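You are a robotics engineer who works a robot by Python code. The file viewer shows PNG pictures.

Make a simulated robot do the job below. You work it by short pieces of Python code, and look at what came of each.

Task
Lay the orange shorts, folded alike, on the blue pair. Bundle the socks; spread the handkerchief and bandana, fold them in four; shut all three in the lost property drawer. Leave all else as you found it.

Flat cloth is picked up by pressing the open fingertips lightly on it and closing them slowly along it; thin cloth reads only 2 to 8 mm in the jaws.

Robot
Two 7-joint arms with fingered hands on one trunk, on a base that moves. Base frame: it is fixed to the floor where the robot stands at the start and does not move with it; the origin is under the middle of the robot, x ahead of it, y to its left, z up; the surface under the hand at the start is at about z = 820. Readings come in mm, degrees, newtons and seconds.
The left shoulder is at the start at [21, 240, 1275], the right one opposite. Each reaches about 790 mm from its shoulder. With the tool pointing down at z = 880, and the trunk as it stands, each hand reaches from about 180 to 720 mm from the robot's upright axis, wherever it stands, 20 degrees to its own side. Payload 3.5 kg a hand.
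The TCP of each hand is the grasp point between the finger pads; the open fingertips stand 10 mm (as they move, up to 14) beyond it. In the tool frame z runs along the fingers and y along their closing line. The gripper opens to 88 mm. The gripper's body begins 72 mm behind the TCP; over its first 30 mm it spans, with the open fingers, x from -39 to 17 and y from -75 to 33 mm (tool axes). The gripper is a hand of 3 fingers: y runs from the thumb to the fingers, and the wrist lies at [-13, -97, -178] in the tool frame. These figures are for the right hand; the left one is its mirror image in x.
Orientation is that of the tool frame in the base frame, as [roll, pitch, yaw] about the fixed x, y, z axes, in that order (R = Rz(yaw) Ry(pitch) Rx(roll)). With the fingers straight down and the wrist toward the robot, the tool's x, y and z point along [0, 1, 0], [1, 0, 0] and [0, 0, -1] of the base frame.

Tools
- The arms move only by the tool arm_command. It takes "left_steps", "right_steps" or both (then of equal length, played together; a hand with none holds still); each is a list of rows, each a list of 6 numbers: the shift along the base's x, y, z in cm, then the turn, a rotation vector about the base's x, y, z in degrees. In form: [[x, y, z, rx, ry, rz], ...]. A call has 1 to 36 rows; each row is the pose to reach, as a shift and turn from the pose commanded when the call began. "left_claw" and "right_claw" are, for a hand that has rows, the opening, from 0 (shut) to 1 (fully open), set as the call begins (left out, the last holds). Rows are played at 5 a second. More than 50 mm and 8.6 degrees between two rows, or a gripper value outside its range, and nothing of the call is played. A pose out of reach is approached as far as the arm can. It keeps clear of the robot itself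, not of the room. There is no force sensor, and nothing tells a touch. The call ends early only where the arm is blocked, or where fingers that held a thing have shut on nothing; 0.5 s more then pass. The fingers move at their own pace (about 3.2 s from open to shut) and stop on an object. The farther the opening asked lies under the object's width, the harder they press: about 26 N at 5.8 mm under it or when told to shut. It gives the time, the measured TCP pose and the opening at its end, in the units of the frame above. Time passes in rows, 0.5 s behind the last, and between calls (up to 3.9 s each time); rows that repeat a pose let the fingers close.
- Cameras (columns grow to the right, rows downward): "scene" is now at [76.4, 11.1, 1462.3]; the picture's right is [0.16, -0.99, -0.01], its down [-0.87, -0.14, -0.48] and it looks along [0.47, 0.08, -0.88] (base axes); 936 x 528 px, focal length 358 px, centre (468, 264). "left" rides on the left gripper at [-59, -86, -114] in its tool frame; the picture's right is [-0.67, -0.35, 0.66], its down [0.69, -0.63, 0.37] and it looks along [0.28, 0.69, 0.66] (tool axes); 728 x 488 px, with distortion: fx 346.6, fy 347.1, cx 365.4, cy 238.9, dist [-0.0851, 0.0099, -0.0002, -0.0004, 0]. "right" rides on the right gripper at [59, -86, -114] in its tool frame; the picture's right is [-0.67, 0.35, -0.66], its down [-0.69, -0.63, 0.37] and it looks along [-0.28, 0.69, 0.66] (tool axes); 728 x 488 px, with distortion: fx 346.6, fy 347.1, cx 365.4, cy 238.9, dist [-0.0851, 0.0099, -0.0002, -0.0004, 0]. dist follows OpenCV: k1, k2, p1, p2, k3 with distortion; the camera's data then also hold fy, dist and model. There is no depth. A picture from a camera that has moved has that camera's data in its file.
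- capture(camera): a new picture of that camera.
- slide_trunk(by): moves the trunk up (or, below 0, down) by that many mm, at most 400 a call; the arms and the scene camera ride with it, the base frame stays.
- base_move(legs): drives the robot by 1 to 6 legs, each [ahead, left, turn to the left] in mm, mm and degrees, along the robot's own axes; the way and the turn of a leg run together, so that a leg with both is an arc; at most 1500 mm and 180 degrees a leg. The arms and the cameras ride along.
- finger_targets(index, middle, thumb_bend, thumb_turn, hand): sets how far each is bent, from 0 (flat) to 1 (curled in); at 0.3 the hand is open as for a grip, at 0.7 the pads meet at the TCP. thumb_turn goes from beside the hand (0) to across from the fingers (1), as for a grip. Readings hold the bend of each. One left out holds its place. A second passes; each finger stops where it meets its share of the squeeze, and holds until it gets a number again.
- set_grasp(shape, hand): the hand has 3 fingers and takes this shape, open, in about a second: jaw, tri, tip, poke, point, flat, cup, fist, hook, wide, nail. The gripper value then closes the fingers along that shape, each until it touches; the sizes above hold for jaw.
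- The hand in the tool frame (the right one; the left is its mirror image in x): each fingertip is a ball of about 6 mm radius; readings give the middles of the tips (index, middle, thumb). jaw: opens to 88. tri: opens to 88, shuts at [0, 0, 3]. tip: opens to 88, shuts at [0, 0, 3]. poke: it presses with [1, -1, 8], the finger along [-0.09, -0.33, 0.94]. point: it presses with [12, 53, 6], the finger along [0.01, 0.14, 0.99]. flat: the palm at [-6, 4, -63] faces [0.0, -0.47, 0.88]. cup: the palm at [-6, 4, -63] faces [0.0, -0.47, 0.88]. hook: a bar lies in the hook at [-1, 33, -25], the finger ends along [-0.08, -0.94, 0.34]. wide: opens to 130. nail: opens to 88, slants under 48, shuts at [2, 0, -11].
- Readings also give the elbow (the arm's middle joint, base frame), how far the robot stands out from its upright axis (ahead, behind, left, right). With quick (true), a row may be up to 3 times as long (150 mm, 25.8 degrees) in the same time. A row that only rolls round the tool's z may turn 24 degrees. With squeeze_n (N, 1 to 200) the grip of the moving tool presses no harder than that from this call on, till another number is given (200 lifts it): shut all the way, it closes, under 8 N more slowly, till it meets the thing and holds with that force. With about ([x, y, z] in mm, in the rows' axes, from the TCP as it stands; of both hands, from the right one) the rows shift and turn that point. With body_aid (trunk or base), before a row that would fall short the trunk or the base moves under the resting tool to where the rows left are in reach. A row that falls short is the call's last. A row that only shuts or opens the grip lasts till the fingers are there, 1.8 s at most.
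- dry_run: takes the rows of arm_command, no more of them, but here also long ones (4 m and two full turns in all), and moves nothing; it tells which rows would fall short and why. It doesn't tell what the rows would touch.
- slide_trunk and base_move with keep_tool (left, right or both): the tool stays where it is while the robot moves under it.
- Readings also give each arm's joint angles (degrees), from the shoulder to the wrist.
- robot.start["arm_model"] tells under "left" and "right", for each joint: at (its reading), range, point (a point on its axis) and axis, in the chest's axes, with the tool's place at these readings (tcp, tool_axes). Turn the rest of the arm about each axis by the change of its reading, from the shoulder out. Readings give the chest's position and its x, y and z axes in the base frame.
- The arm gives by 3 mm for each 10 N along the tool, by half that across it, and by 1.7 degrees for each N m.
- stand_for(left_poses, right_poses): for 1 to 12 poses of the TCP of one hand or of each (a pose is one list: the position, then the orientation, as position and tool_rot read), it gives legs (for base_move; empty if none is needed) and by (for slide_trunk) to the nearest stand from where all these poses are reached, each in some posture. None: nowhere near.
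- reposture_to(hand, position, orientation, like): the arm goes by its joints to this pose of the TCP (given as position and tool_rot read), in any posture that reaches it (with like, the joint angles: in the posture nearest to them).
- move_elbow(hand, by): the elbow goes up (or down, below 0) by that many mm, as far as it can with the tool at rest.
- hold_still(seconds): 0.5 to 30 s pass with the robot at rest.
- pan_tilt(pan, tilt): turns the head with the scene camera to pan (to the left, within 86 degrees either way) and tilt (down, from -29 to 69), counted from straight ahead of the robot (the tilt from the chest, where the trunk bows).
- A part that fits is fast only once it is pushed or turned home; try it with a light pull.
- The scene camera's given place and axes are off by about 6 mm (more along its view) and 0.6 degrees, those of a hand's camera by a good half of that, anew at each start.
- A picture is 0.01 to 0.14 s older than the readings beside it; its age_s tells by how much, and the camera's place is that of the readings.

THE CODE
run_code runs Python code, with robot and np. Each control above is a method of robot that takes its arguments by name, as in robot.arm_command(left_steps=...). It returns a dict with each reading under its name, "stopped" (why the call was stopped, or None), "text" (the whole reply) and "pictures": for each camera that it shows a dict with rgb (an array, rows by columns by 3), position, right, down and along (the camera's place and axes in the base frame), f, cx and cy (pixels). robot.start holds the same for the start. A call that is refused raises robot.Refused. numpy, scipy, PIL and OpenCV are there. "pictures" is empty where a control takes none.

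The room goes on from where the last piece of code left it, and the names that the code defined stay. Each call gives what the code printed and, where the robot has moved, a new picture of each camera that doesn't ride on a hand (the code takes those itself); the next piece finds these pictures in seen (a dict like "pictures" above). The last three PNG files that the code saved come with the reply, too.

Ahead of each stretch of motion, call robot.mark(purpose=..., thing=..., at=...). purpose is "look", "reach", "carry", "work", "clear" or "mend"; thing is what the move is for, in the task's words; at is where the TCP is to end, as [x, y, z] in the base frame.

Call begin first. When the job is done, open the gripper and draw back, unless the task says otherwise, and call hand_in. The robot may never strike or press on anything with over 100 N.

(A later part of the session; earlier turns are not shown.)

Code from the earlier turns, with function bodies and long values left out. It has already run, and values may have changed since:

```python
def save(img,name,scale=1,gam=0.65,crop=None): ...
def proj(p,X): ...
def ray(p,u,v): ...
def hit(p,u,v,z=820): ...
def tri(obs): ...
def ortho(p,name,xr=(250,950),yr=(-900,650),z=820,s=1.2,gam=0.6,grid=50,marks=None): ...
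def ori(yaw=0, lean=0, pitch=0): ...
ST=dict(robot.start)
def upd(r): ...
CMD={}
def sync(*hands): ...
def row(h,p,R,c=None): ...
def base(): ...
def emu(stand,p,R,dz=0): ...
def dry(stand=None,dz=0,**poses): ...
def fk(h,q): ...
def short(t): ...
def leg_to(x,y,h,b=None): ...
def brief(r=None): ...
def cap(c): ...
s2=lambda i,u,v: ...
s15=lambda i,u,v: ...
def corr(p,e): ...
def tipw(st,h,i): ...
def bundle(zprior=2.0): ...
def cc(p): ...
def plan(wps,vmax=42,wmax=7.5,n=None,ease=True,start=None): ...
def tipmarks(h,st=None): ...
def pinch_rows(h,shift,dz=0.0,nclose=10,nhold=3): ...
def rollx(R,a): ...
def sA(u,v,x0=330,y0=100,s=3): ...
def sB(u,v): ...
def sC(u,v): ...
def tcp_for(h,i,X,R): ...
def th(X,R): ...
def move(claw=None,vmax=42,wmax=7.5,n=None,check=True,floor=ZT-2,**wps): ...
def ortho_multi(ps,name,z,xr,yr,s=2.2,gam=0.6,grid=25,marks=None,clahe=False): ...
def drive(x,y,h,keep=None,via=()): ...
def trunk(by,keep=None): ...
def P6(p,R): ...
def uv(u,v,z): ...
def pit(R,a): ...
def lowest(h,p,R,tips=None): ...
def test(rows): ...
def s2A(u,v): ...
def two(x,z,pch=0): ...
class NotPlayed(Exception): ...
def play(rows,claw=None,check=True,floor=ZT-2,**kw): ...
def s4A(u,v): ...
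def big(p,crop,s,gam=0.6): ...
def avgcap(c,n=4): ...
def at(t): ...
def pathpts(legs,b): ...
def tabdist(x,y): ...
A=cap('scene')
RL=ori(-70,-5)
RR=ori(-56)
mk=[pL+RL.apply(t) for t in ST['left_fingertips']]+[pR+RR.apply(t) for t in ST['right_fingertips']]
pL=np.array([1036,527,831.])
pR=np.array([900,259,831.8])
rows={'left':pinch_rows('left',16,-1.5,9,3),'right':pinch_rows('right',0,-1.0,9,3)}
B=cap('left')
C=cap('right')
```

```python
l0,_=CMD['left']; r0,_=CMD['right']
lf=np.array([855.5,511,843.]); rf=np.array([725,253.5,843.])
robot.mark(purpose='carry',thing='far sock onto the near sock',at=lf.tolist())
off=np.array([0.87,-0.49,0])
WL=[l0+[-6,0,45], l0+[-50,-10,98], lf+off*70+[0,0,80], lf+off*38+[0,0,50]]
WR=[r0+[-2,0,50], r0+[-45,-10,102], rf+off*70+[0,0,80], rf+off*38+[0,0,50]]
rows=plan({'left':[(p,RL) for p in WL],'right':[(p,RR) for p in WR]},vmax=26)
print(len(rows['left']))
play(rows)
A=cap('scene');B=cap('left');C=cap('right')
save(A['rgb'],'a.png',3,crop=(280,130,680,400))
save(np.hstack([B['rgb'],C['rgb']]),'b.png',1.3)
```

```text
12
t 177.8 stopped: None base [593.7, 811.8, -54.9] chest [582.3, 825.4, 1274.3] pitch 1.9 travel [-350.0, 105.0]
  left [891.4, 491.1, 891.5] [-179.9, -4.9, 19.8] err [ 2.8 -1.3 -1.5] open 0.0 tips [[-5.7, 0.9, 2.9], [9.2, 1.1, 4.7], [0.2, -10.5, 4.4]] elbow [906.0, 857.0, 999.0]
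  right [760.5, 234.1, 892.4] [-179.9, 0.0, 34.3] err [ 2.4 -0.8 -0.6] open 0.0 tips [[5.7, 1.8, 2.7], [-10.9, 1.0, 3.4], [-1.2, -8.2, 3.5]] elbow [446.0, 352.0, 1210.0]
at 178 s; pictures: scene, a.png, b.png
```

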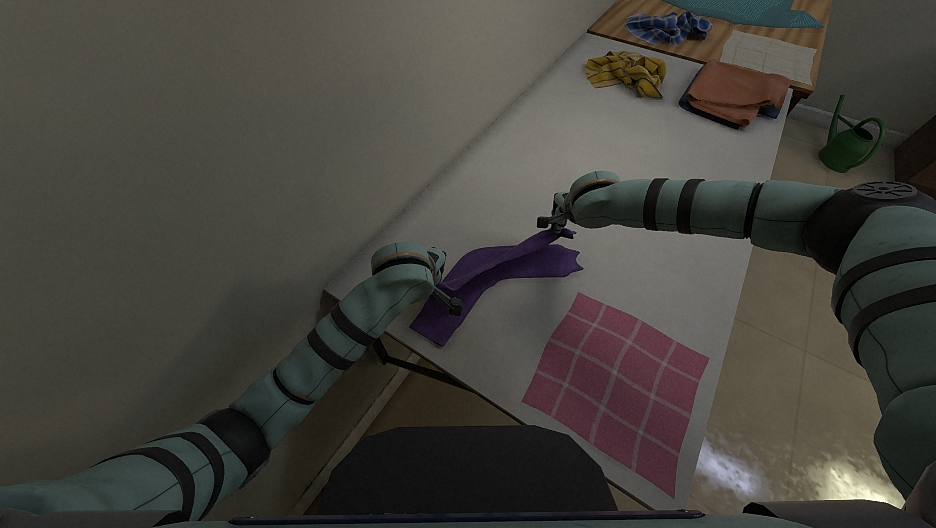

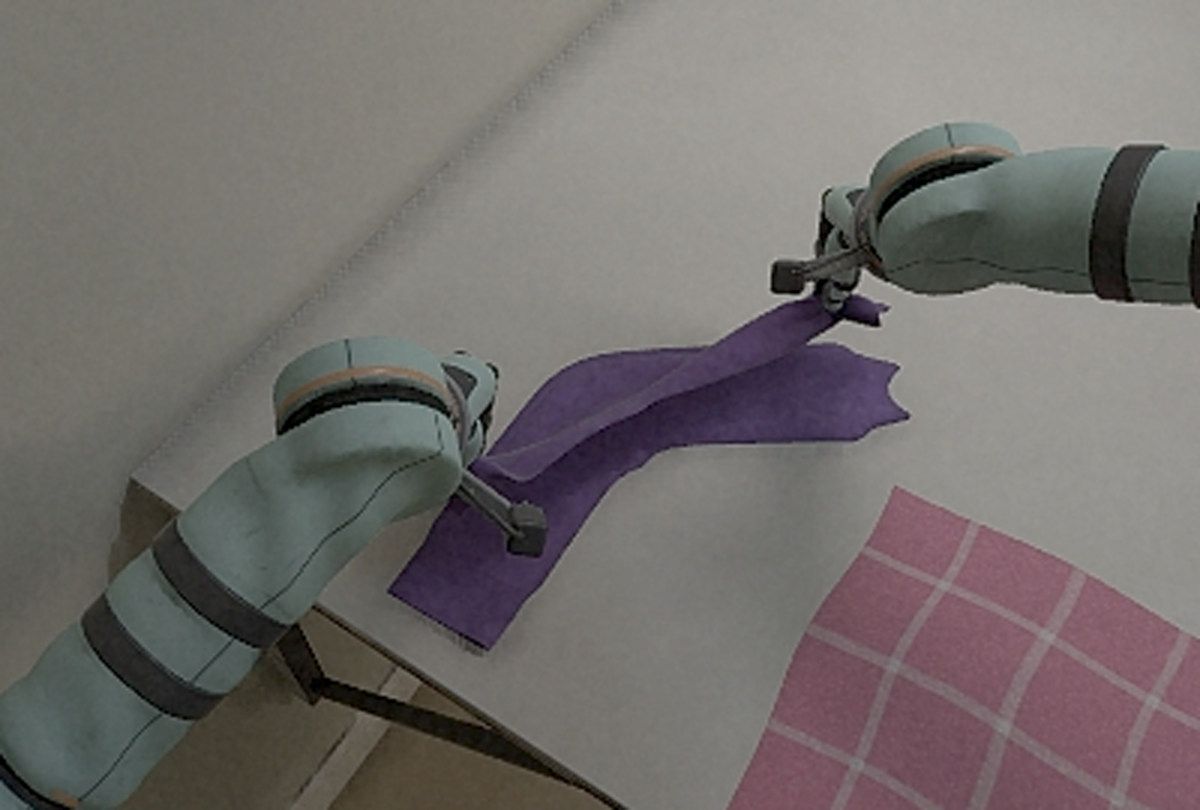

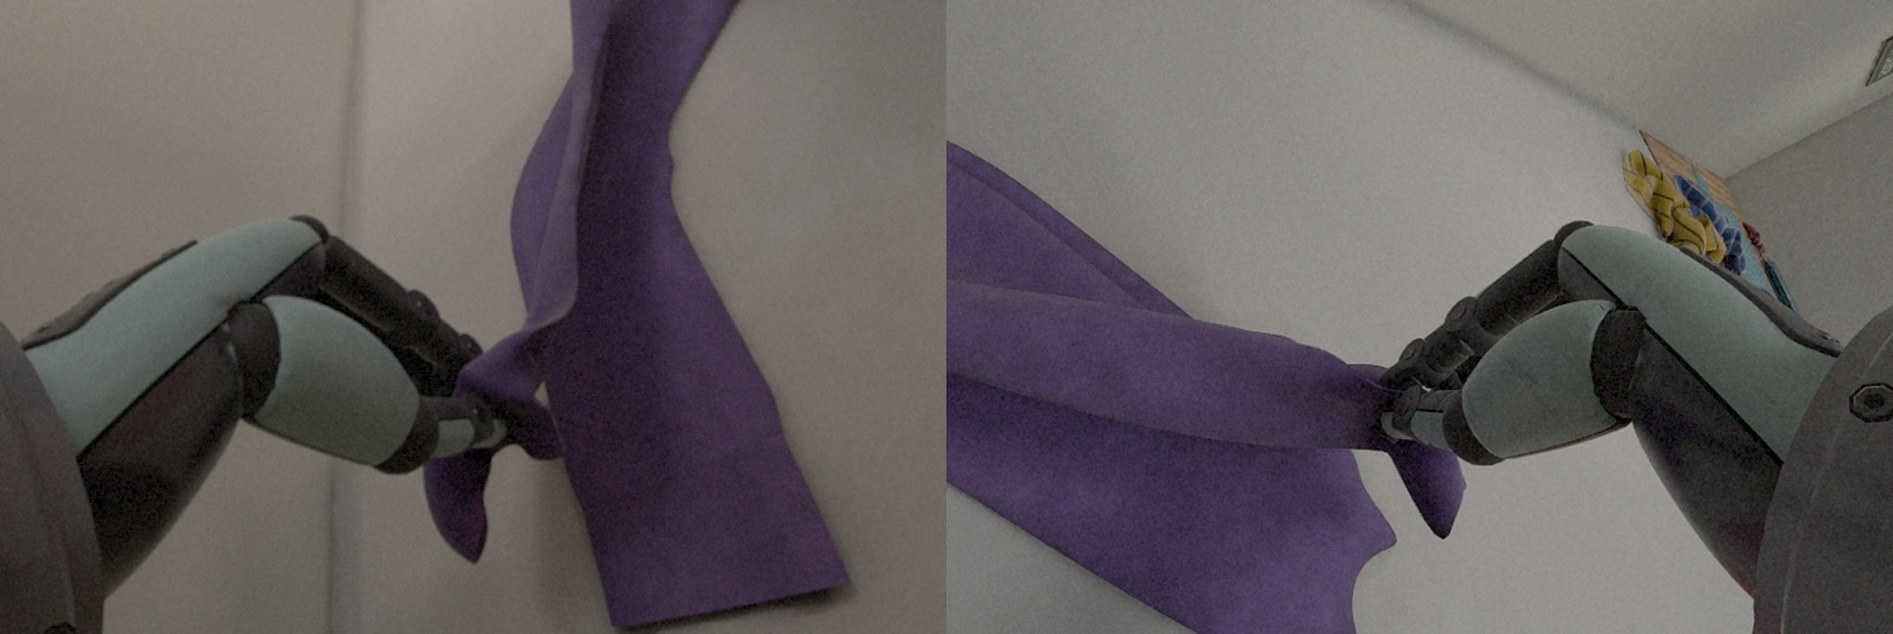

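```python
WL=[lf+off*14+[0,0,20], lf+[-1,2,-3]]
WR=[rf+off*14+[0,0,20], rf+[-1,-1,-3]]
play(plan({'left':[(p,RL) for p in WL],'right':[(p,RR) for p in WR]},vmax=18))
A=cap('scene');B=cap('left');C=cap('right')
save(A['rgb'],'a.png',3,crop=(280,130,680,400))
save(np.hstack([B['rgb'],C['rgb']]),'b.png',1.3)
```

```text
t 179.5 stopped: None base [593.8, 811.8, -54.9] chest [581.9, 825.7, 1274.6] pitch 1.9 travel [-350.0, 105.0]
  left [857.2, 512.5, 838.2] [-180.0, -4.9, 19.8] err [ 2.7 -0.5 -1.8] open 0.0 tips [[-5.7, 0.9, 2.9], [9.2, 1.1, 4.7], [0.2, -10.5, 4.4]] elbow [889.0, 883.0, 988.0]
  right [726.8, 251.6, 839.0] [-179.9, -0.1, 34.3] err [ 2.8 -0.9 -1. ] open 0.0 tips [[5.7, 1.8, 2.7], [-10.9, 1.0, 3.4], [-1.2, -8.2, 3.5]] elbow [425.0, 361.0, 1180.0]
at 179 s; pictures: scene, a.png, b.png
```

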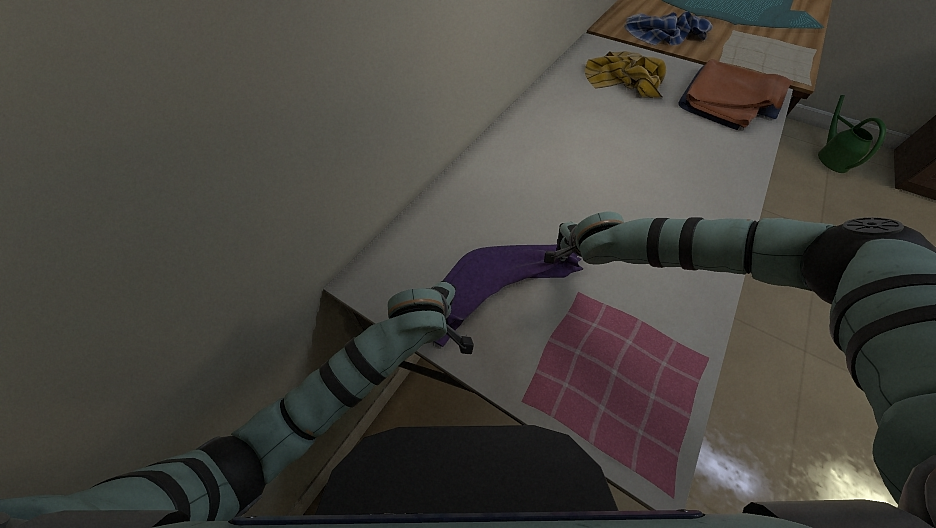

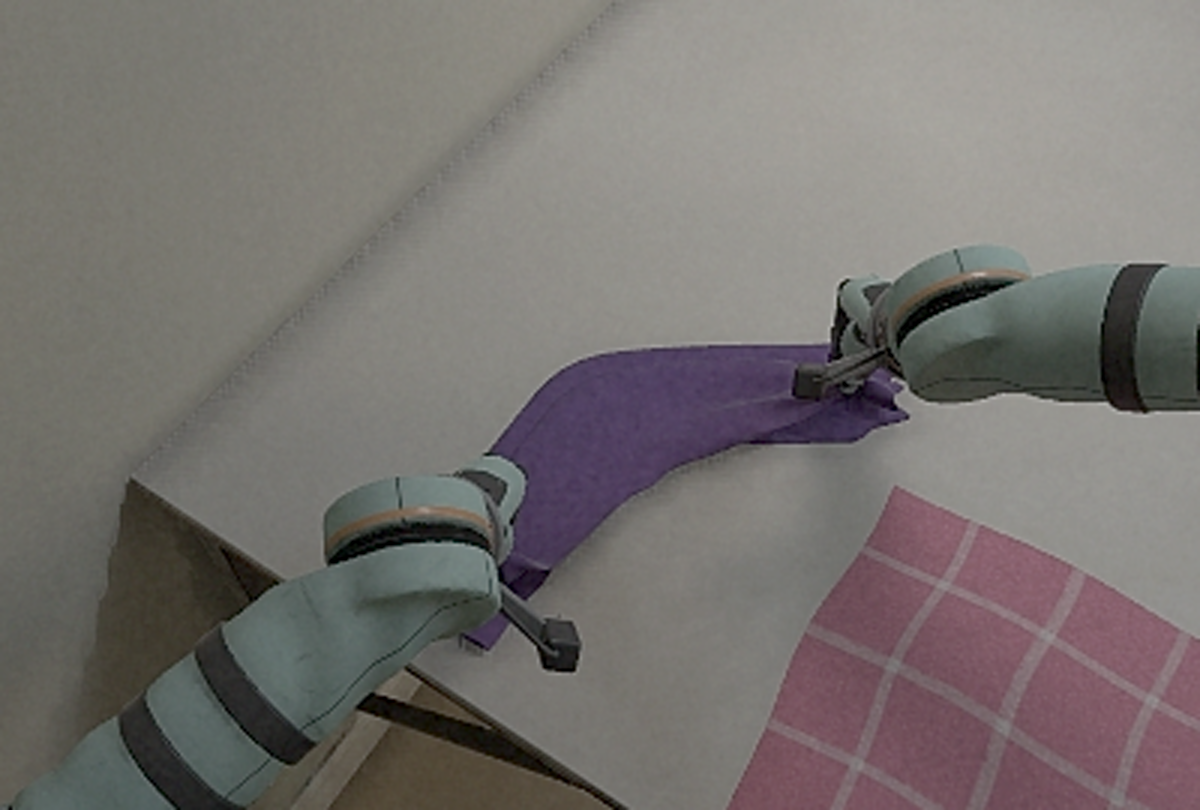

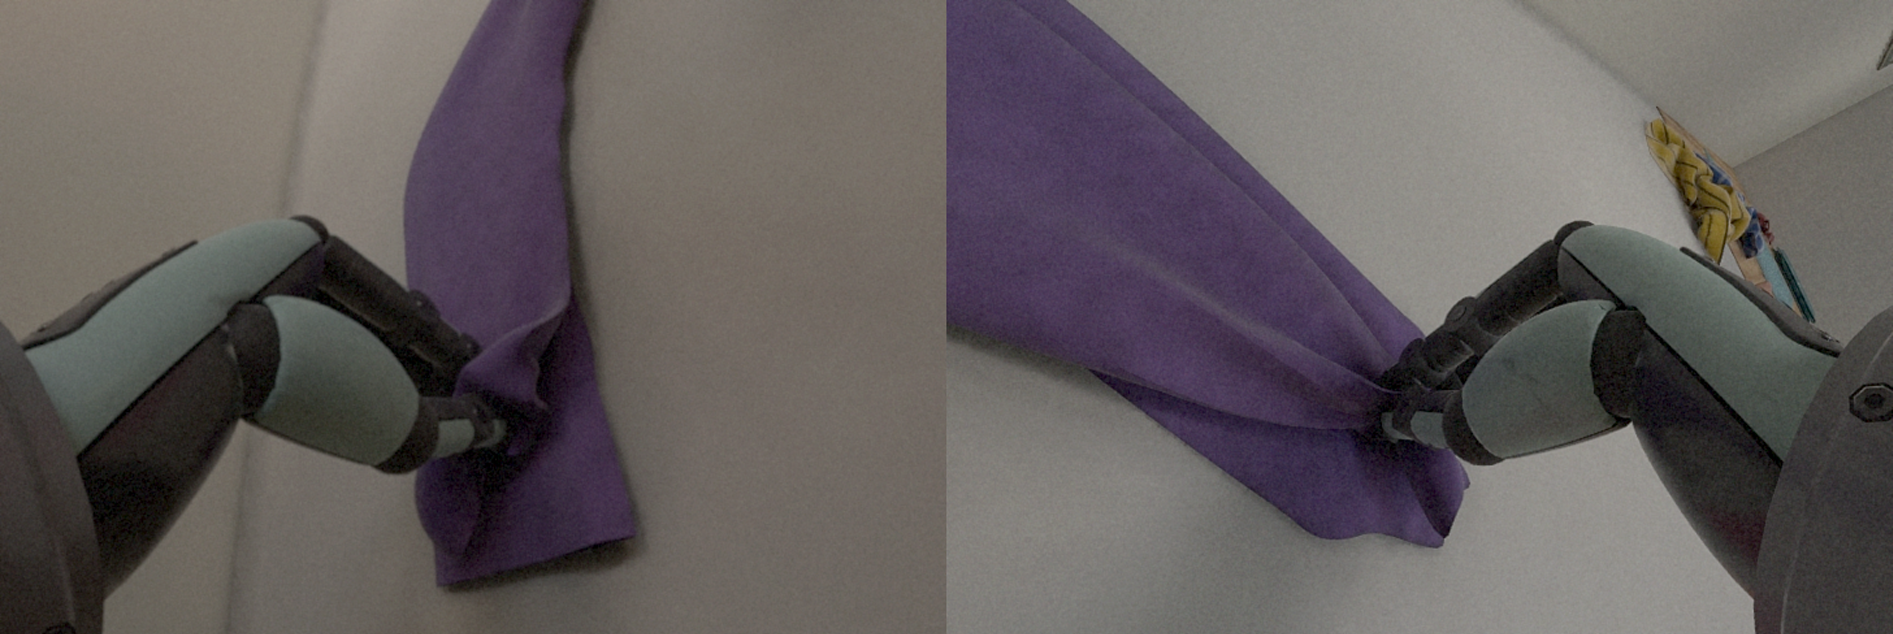

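```python
robot.mark(purpose='clear',thing='far sock',at=[lf[0],lf[1],900])
rows={'left':pinch_rows('left',-14,0,8,0),'right':pinch_rows('right',0,0,8,0)}
play(rows,claw={'left':0.56,'right':0.56})
l0,_=CMD['left']; r0,_=CMD['right']
robot.mark(purpose='reach',thing='toes of both socks',at=[705,242,832])
rows=plan({'left':[(l0+[3,3,45],RL),(np.array([930,540,930.]),RL),(np.array([965,545,965.]),RL)],
           'right':[(r0+[0,0,40],ori(-48)),(np.array([712,245,900.]),ori(-10)),(np.array([698,238,890.]),ori(34))]},vmax=35)
print(len(rows['left']))
play(rows)
A=cap('scene');B=cap('left');C=cap('right')
save(A['rgb'],'a.png',3,crop=(280,130,680,400))
save(np.hstack([B['rgb'],C['rgb']]),'b.png',1.3)
ortho_multi([A,B,C],'c.png',826,(620,960),(170,600),s=1.5)
```

```text
t 181.3 stopped: None base [593.7, 811.8, -54.9] chest [581.8, 825.9, 1274.6] pitch 1.9 travel [-350.0, 105.0]
  left [852.1, 525.7, 838.6] [-179.9, -5.0, 19.8] err [ 2.4 -0.5 -1.4] open 50.1 tips [[-4.8, 31.4, 3.2], [10.0, 29.8, 2.9], [0.0, -30.9, 2.8]] elbow [885.0, 895.0, 986.0]
  right [726.6, 251.6, 839.1] [-179.9, 0.0, 34.3] err [ 2.6 -0.9 -0.9] open 49.0 tips [[5.2, 30.9, 3.6], [-8.5, 31.0, 3.3], [-0.1, -31.3, 2.1]] elbow [425.0, 361.0, 1180.0]
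14
t 184.6 stopped: None base [593.7, 811.8, -54.9] chest [582.4, 825.5, 1274.7] pitch 1.9 travel [-350.0, 105.0]
  left [968.0, 544.7, 963.6] [-180.0, -4.9, 19.8] err [ 3.  -0.3 -1.4] open 50.1 tips [[-4.9, 30.1, 4.4], [10.0, 29.8, 2.9], [0.0, -30.9, 2.8]] elbow [939.0, 890.0, 1008.0]
  right [701.2, 237.6, 888.6] [179.9, 0.2, 124.2] err [ 3.2 -0.4 -1.4] open 49.0 tips [[5.2, 30.9, 3.6], [-8.5, 31.0, 3.3], [-0.1, -31.3, 2.1]] elbow [503.0, 354.0, 1257.0]
at 185 s; pictures: scene, a.png, b.png, c.png
```

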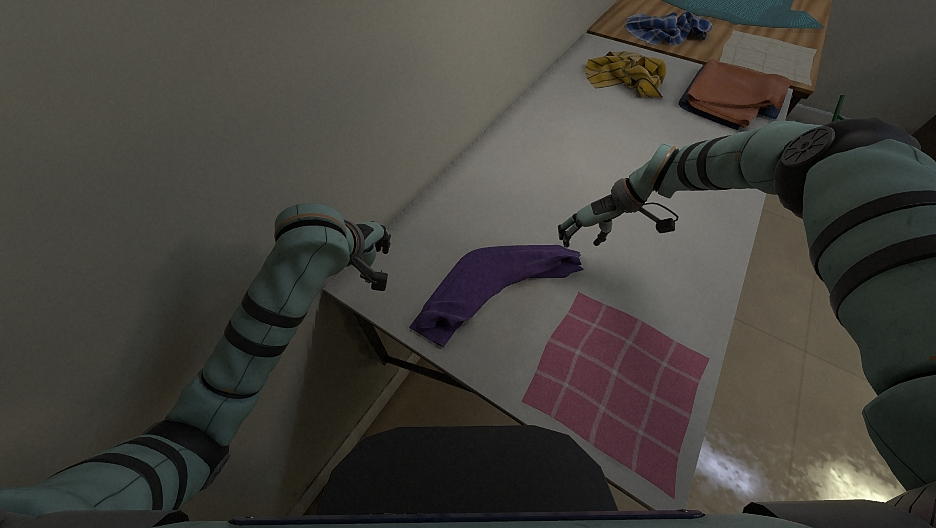

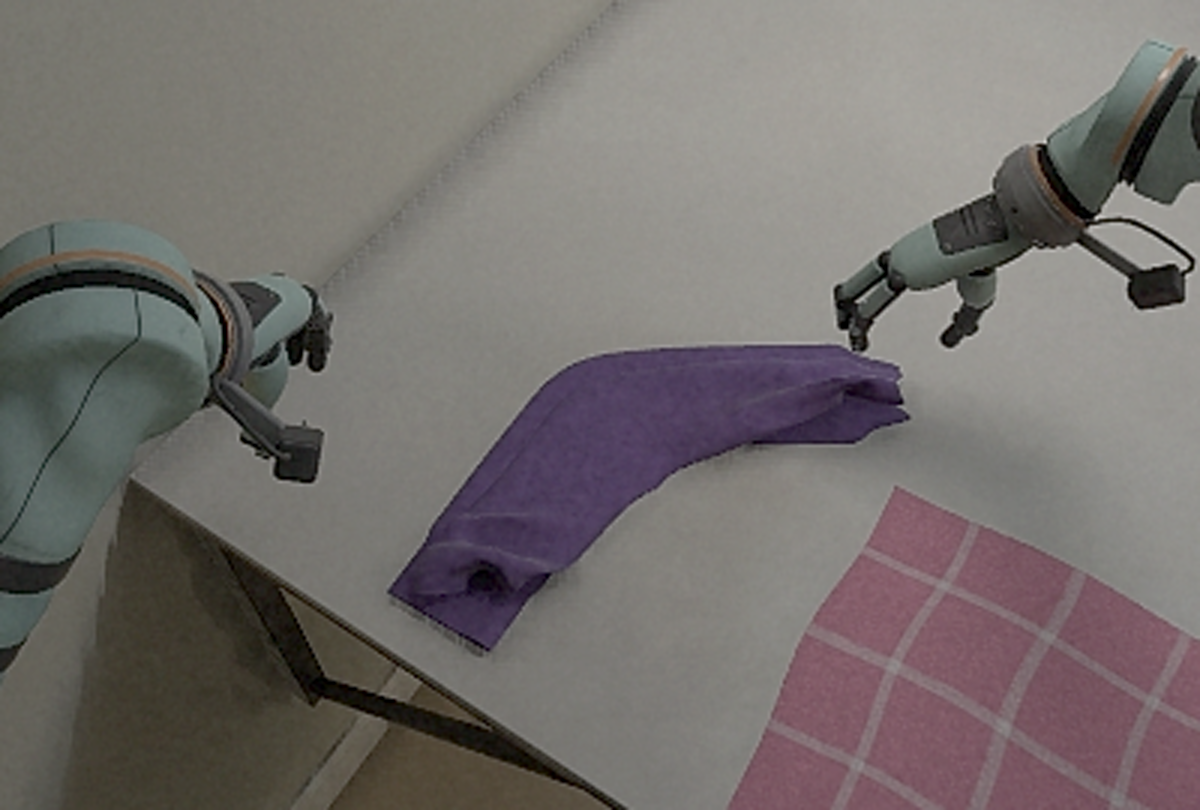

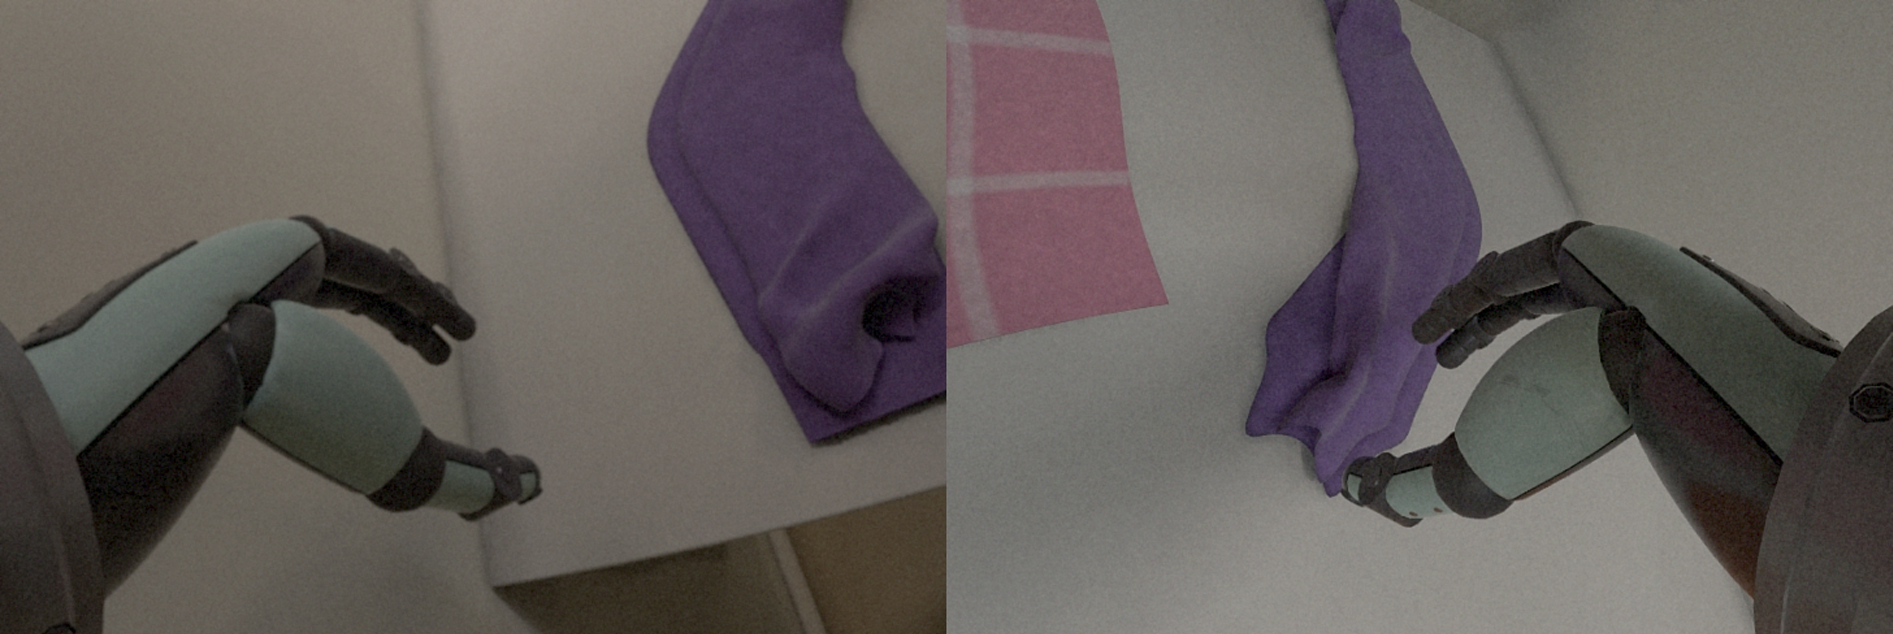

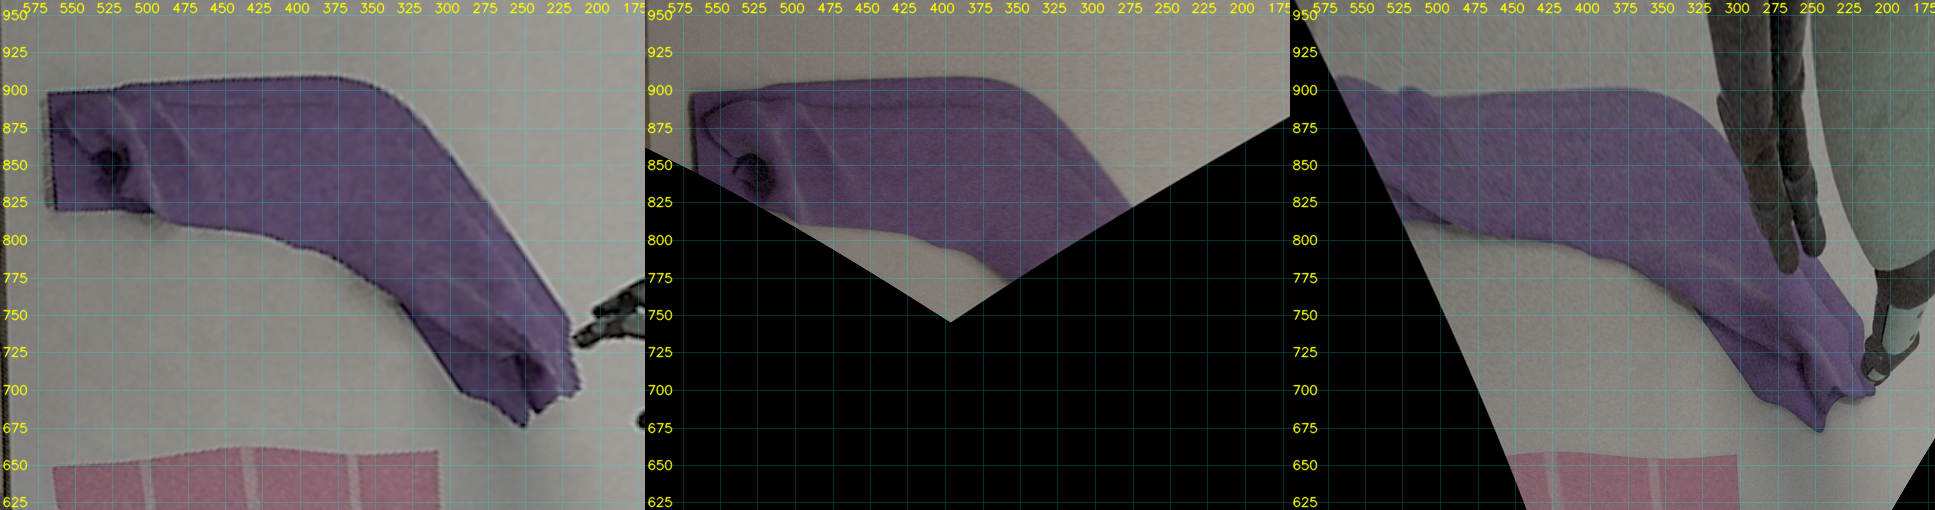

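```python
RT=ori(34,0,4)
pT=np.array([710.0,245.5,831.2])
print(np.round([pT+[3,0,0]+RT.apply(t) for t in ST['right_fingertips']],1))
# reach checks for both folds
print(dry(right=[(pT,RT),(np.array([790,395,990.]),ori(62,0,-10)),(np.array([858,530,865.]),ori(90,0,-35))]))
print(dry(right=[(np.array([858,365,832.]),ori(70,0,4)),(np.array([858,450,925.]),ori(80,0,-15)),(np.array([858,535,880.]),ori(90,0,-40))]))
print(dry(right=[(np.array([858,365,832.]),ori(90,0,4)),(np.array([858,450,925.]),ori(90,0,-15)),(np.array([858,535,880.]),ori(90,0,-55))]))
rows=plan({'left':[(np.array([975,610,968.]),ori(-66,-5)),(np.array([980,665,970.]),ori(-62,-5))],
           'right':[(pT+[-3,-2,25],RT),(pT,RT)]},vmax=25)
print(len(rows['left']))
play(rows)
A=cap('scene');C=cap('right')
save(C['rgb'],'b.png',1.6)
print(np.round(tipmarks('right'),1))
```

```text
[[735.9 267.2 829.8]
 [743.6 255.9 830.1]
 [687.3 228.  826.9]]
every row is in reach
right hand would fall short: row 1, 2, 3 (row 1: the arm is stretched; short by 93.0 mm and 15.0 degrees; the last pose is in reach with the trunk moved by 50.0 mm
right hand would fall short: row 1, 2, 3 (row 1: the arm is stretched; short by 127.0 mm and 34.0 degrees; the last pose is in reach with the trunk moved by 50.0 mm
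7
t 187.1 stopped: None base [593.7, 811.8, -54.9] chest [582.2, 827.3, 1275.0] pitch 1.8 travel [-350.0, 105.0]
  left [982.9, 664.6, 968.3] [-180.0, -4.8, 28.0] err [ 2.9 -0.4 -1.7] open 50.1 tips [[-4.9, 30.1, 4.4], [10.0, 29.8, 2.9], [0.0, -30.9, 2.8]] elbow [923.0, 1000.0, 1006.0]
  right [713.5, 244.5, 831.7] [176.0, 0.2, 124.3] err [ 3.5 -1.   0.5] open 48.7 tips [[4.9, 30.5, 2.9], [-8.9, 30.0, 2.7], [-0.1, -31.4, 2.6]] elbow [516.0, 385.0, 1163.0]
[[736.  265.8 830.9]
 [743.4 254.1 831.1]
 [687.8 226.9 826.9]]
at 187 s; pictures: scene, b.png
```

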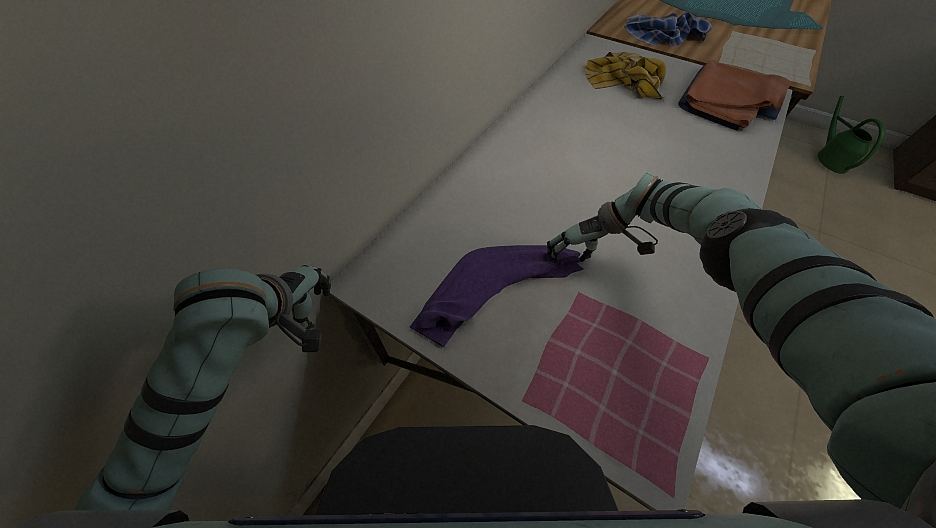

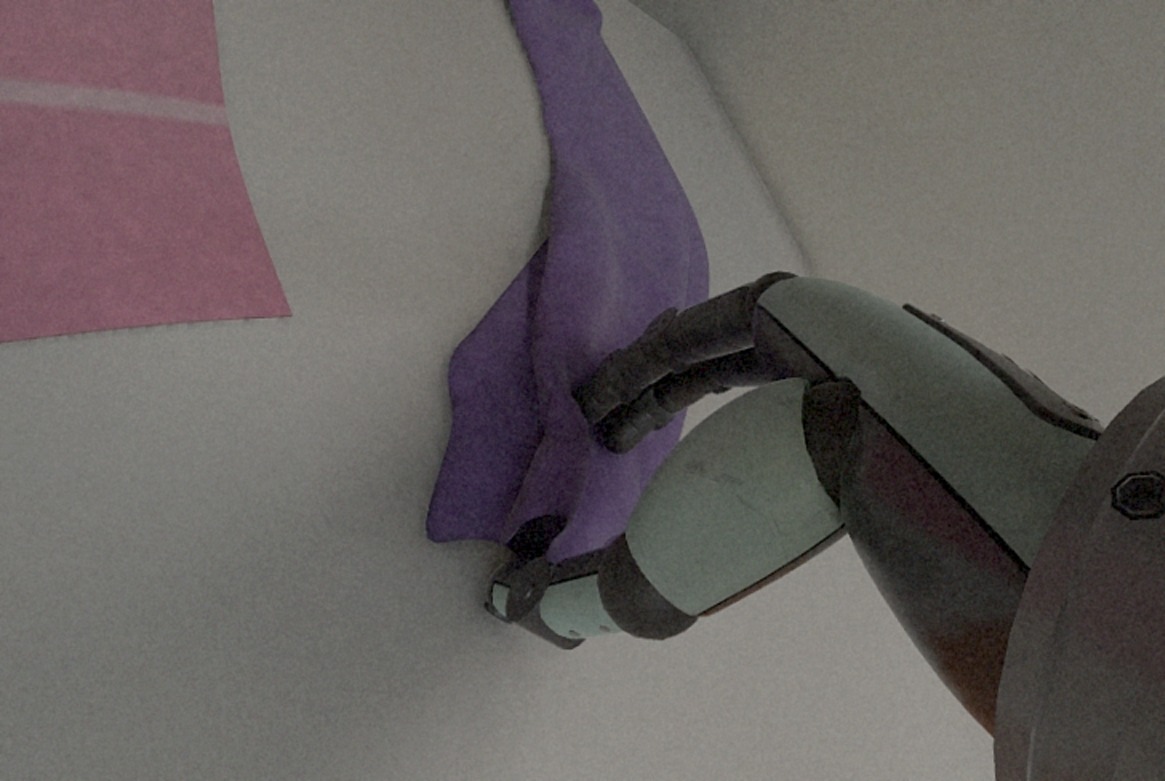

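```python
p0,R_=CMD['right']; yv=np.array([0.829,0.559,0])
rows=[(p0+yv*17*min(1,(i+1)/9)+[0,0,-1.0-2.2*min(1,(i+1)/9)],R_) for i in range(12)]
play({'right':rows},claw={'right':0})
C1=cap('right')
p1,_=CMD['right']
robot.mark(purpose='work',thing='fold the socks\' feet onto their legs',at=[858,520,865])
move(right=[(p1+yv*6+[0,0,25],ori(35,0,2)),(p1+yv*25+[0,0,70],ori(39,0,-2))],vmax=25)
A=cap('scene');C=cap('right')
save(A['rgb'],'a.png',3,crop=(330,130,730,400))
save(np.hstack([C1['rgb'],C['rgb']]),'b.png',1.3)
```

```text
NOT PLAYED: too low right [817.2 894.6]
Traceback (most recent call last):
  File "code76", line 3, in <module>
    play({'right':rows},claw={'right':0})
    ~~~~^^^^^^^^^^^^^^^^^^^^^^^^^^^^^^^^^
  File "code61", line 6, in play
    if r is None: raise NotPlayed()
                  ^^^^^^^^^^^^^^^^^
NotPlayed
at 187 s; pictures: none, as the robot has not moved
```

```python
rows=[(p0+yv*17*min(1,(i+1)/9)+[0,0,-0.7-1.7*min(1,(i+1)/9)],R_) for i in range(12)]
play({'right':rows},claw={'right':0},floor=817.5)
C1=cap('right')
p1,_=CMD['right']
robot.mark(purpose='work',thing='fold the socks\' feet onto their legs',at=[858,520,865])
move(right=[(p1+yv*6+[0,0,25],ori(35,0,2)),(p1+yv*25+[0,0,70],ori(39,0,-2))],vmax=25)
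A=cap('scene');C=cap('right')
save(A['rgb'],'a.png',3,crop=(330,130,730,400))
save(np.hstack([C1['rgb'],C['rgb']]),'b.png',1.3)
```

```text
t 190.0 stopped: None base [593.7, 811.8, -54.9] chest [582.3, 828.4, 1275.0] pitch 1.8 travel [-350.0, 105.0]
  left [983.4, 664.3, 968.3] [-180.0, -4.8, 28.0] err [ 3.4 -0.7 -1.7] open 50.1 tips [[-4.9, 30.1, 4.4], [10.0, 29.8, 2.9], [0.0, -30.9, 2.8]] elbow [923.0, 998.0, 1006.0]
  right [729.2, 254.1, 832.5] [175.7, 0.3, 124.2] err [ 5.1 -0.9  3.7] open 0.0 tips [[6.1, 4.6, 3.6], [-7.9, 3.2, 3.2], [1.5, -8.4, 2.4]] elbow [522.0, 386.0, 1166.0]
t 191.9 stopped: None base [593.7, 811.8, -54.9] chest [582.7, 826.0, 1274.9] pitch 1.9 travel [-350.0, 105.0]
  left [983.2, 663.3, 968.4] [180.0, -4.9, 28.0] err [ 3.2 -1.7 -1.6] open 50.1 tips [[-4.9, 30.1, 4.4], [10.0, 29.8, 2.9], [0.0, -30.9, 2.8]] elbow [923.0, 999.0, 1006.0]
  right [748.1, 268.7, 897.8] [-178.0, -0.2, 129.1] err [ 3.3 -0.3 -1. ] open 0.0 tips [[5.9, 4.4, 3.9], [-10.2, 0.4, 3.3], [1.5, -8.4, 2.4]] elbow [522.0, 360.0, 1259.0]
at 192 s; pictures: scene, a.png, b.png
```

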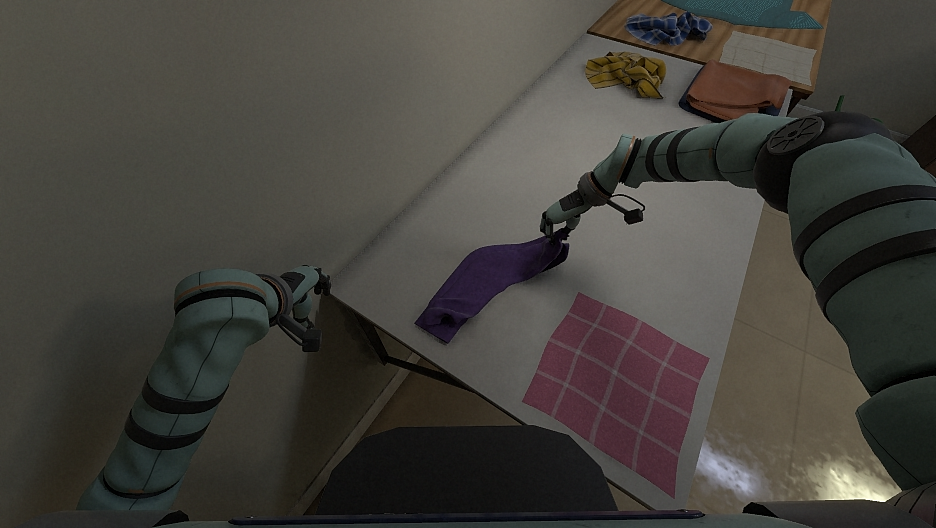

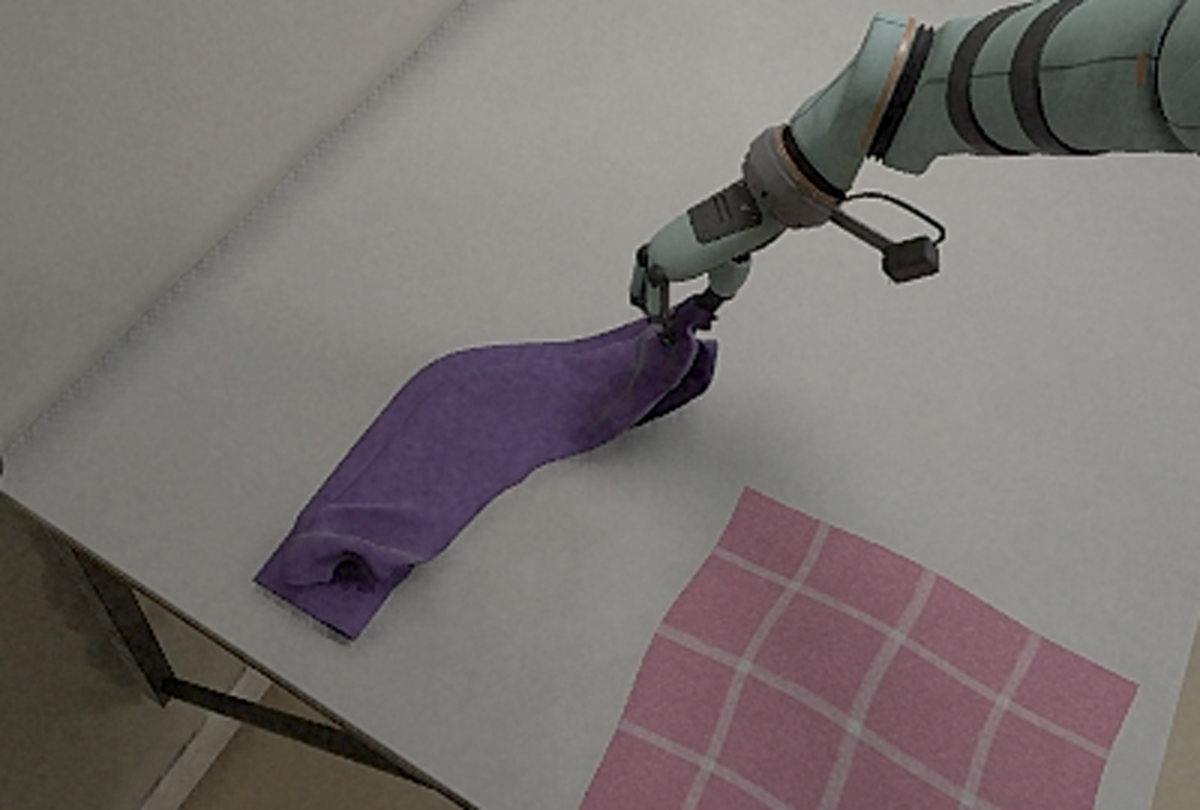

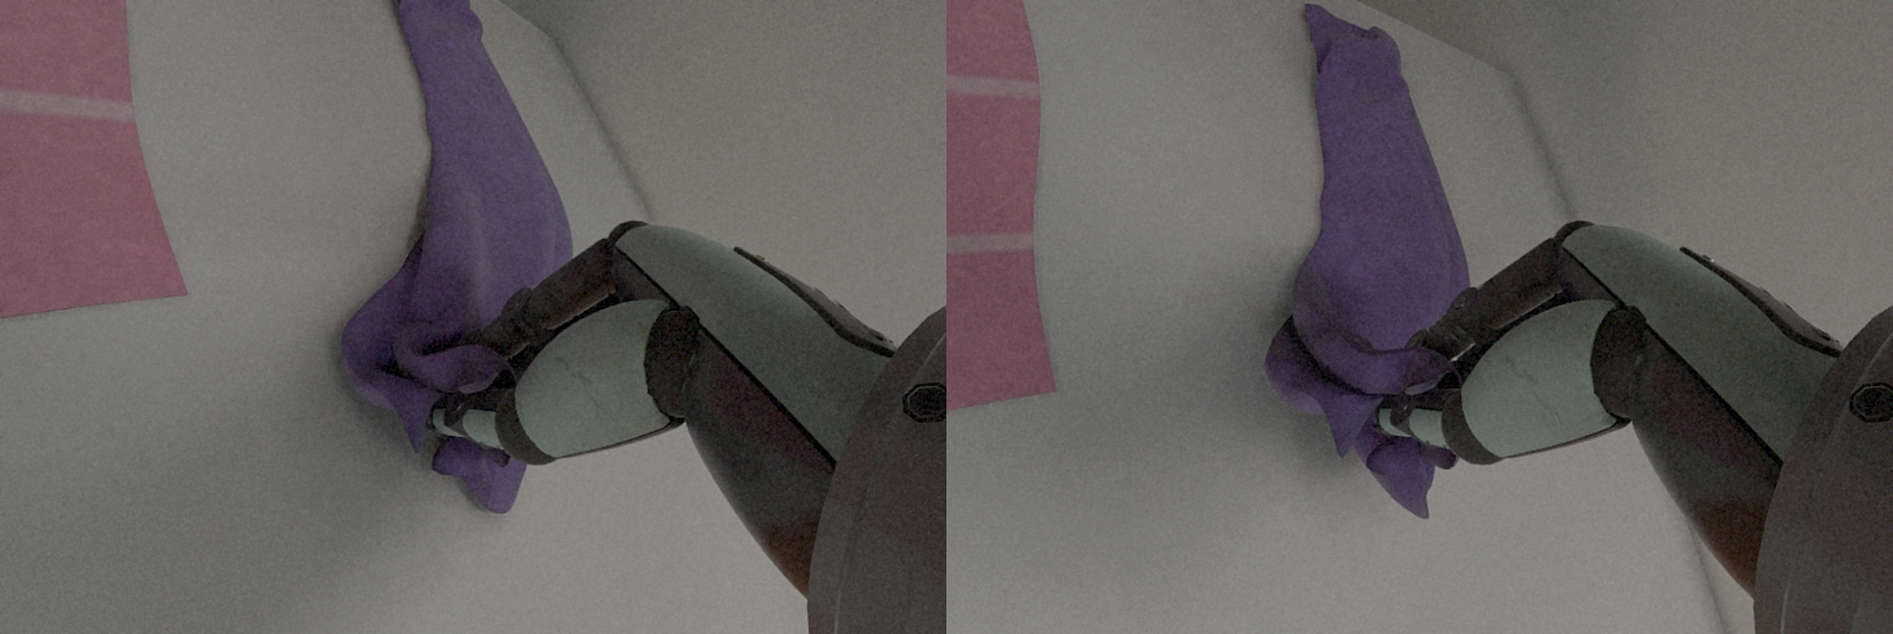

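```python
W=[(np.array([792,308,946.]),ori(48,0,-8)),(np.array([835,372,960.]),ori(62,0,-18)),(np.array([852,448,925.]),ori(77,0,-30)),(np.array([855,500,868.]),ori(88,0,-42))]
rows=plan({'right':W},vmax=28)
print(len(rows['right']), dry(right=rows['right']))
play(rows)
A=cap('scene');C=cap('right');B=cap('left')
save(A['rgb'],'a.png',3,crop=(330,130,730,400))
save(np.hstack([B['rgb'],C['rgb']]),'b.png',1.3)
```

```text
13 every row is in reach
t 195.5 stopped: None base [593.7, 811.8, -54.9] chest [583.6, 827.6, 1274.8] pitch 1.9 travel [-350.0, 105.0]
  left [983.7, 664.1, 968.2] [180.0, -4.8, 28.0] err [ 3.7 -0.9 -1.8] open 50.1 tips [[-4.9, 30.1, 4.4], [10.0, 29.8, 2.9], [0.0, -30.9, 2.8]] elbow [923.0, 998.0, 1006.0]
  right [857.6, 499.0, 866.7] [-137.8, -0.1, 177.9] err [ 2.6 -1.  -1.3] open 0.0 tips [[5.5, 4.0, 3.4], [-10.5, 0.1, 2.3], [1.5, -8.4, 2.4]] elbow [690.0, 500.0, 1284.0]
at 197 s; pictures: scene, a.png, b.png
```

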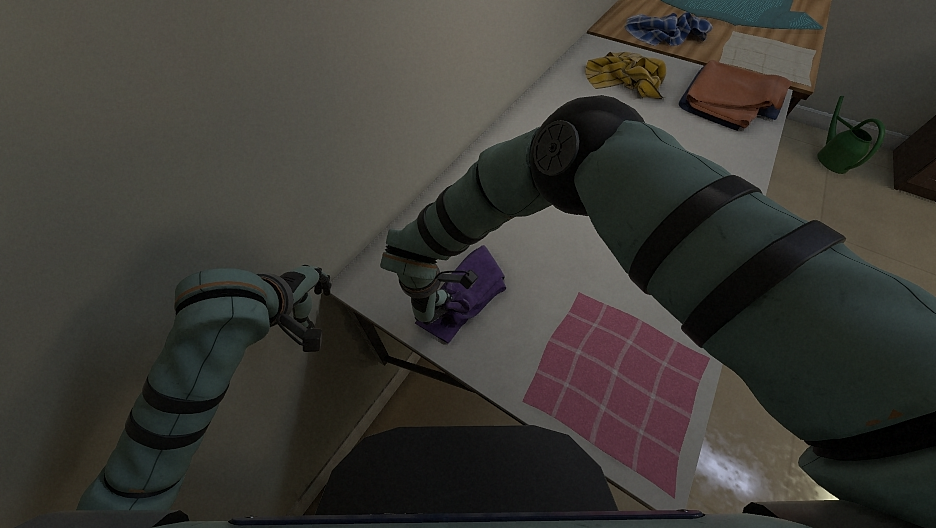

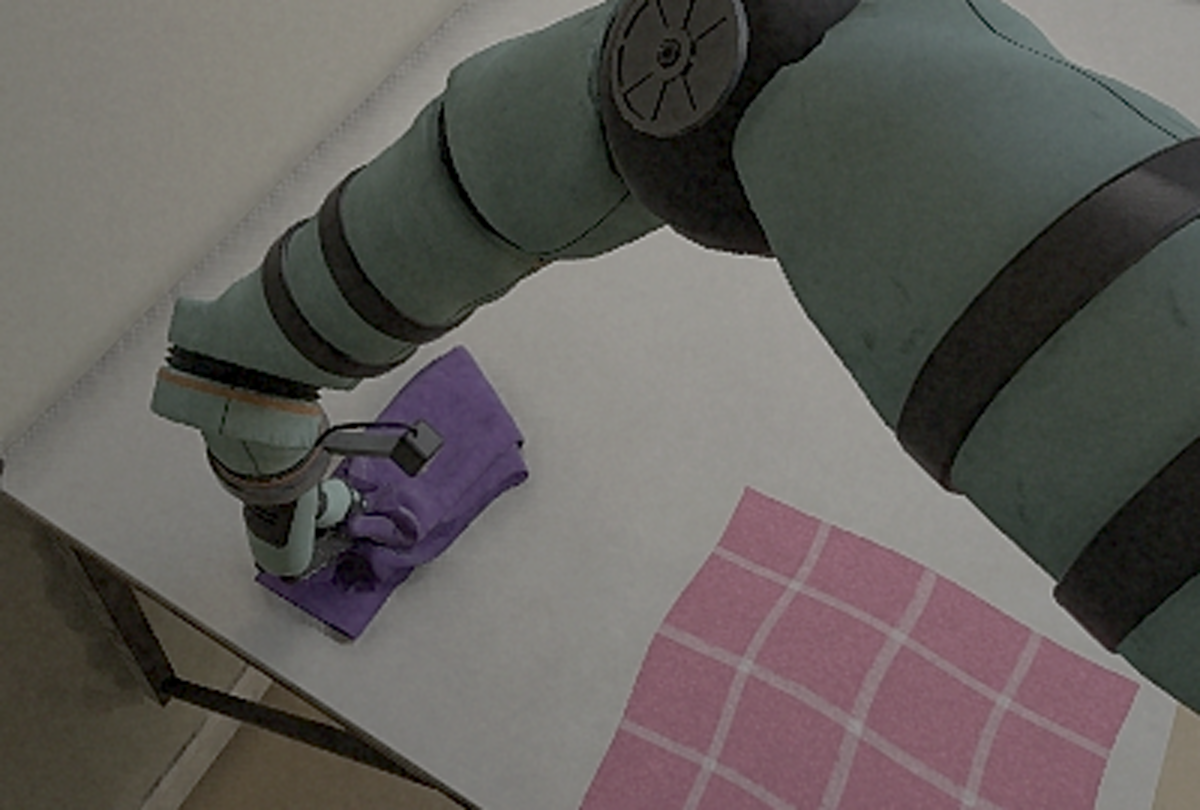

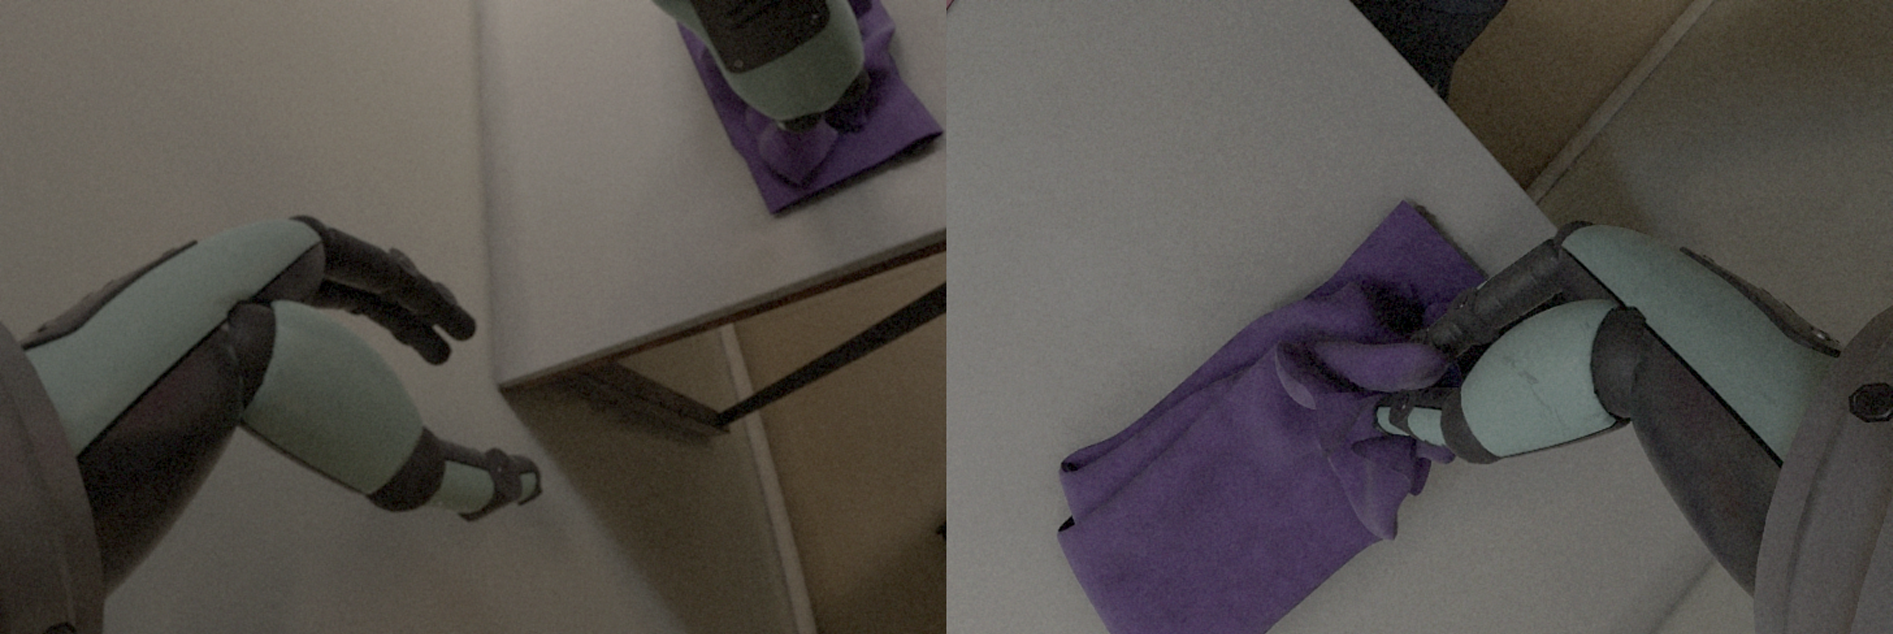

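```python
ortho_multi([A,C],'c.png',830,(740,960),(280,600),s=2.8)
for ps in (-90,-100,-110):
  print(ps,dry(left=[(np.array([845,365,832.]),ori(ps,0,-4)),(np.array([850,440,925.]),ori(ps+5,0,15)),(np.array([858,520,885.]),ori(-90,0,35))]))
```

```text
-90 left hand would fall short: row 1, 2, 3 (row 1: the arm would meet the other arm; short by 229.0 mm and 18.0 degrees; another posture of the arm reaches the last pose
-100 left hand would fall short: row 1, 2, 3 (row 1: the arm would meet the other arm; short by 226.0 mm and 24.0 degrees; another posture of the arm reaches the last pose
-110 left hand would fall short: row 1, 2, 3 (row 1: the arm would meet the other arm; short by 222.0 mm and 30.0 degrees; another posture of the arm reaches the last pose
at 197 s; pictures: scene, c.png
```

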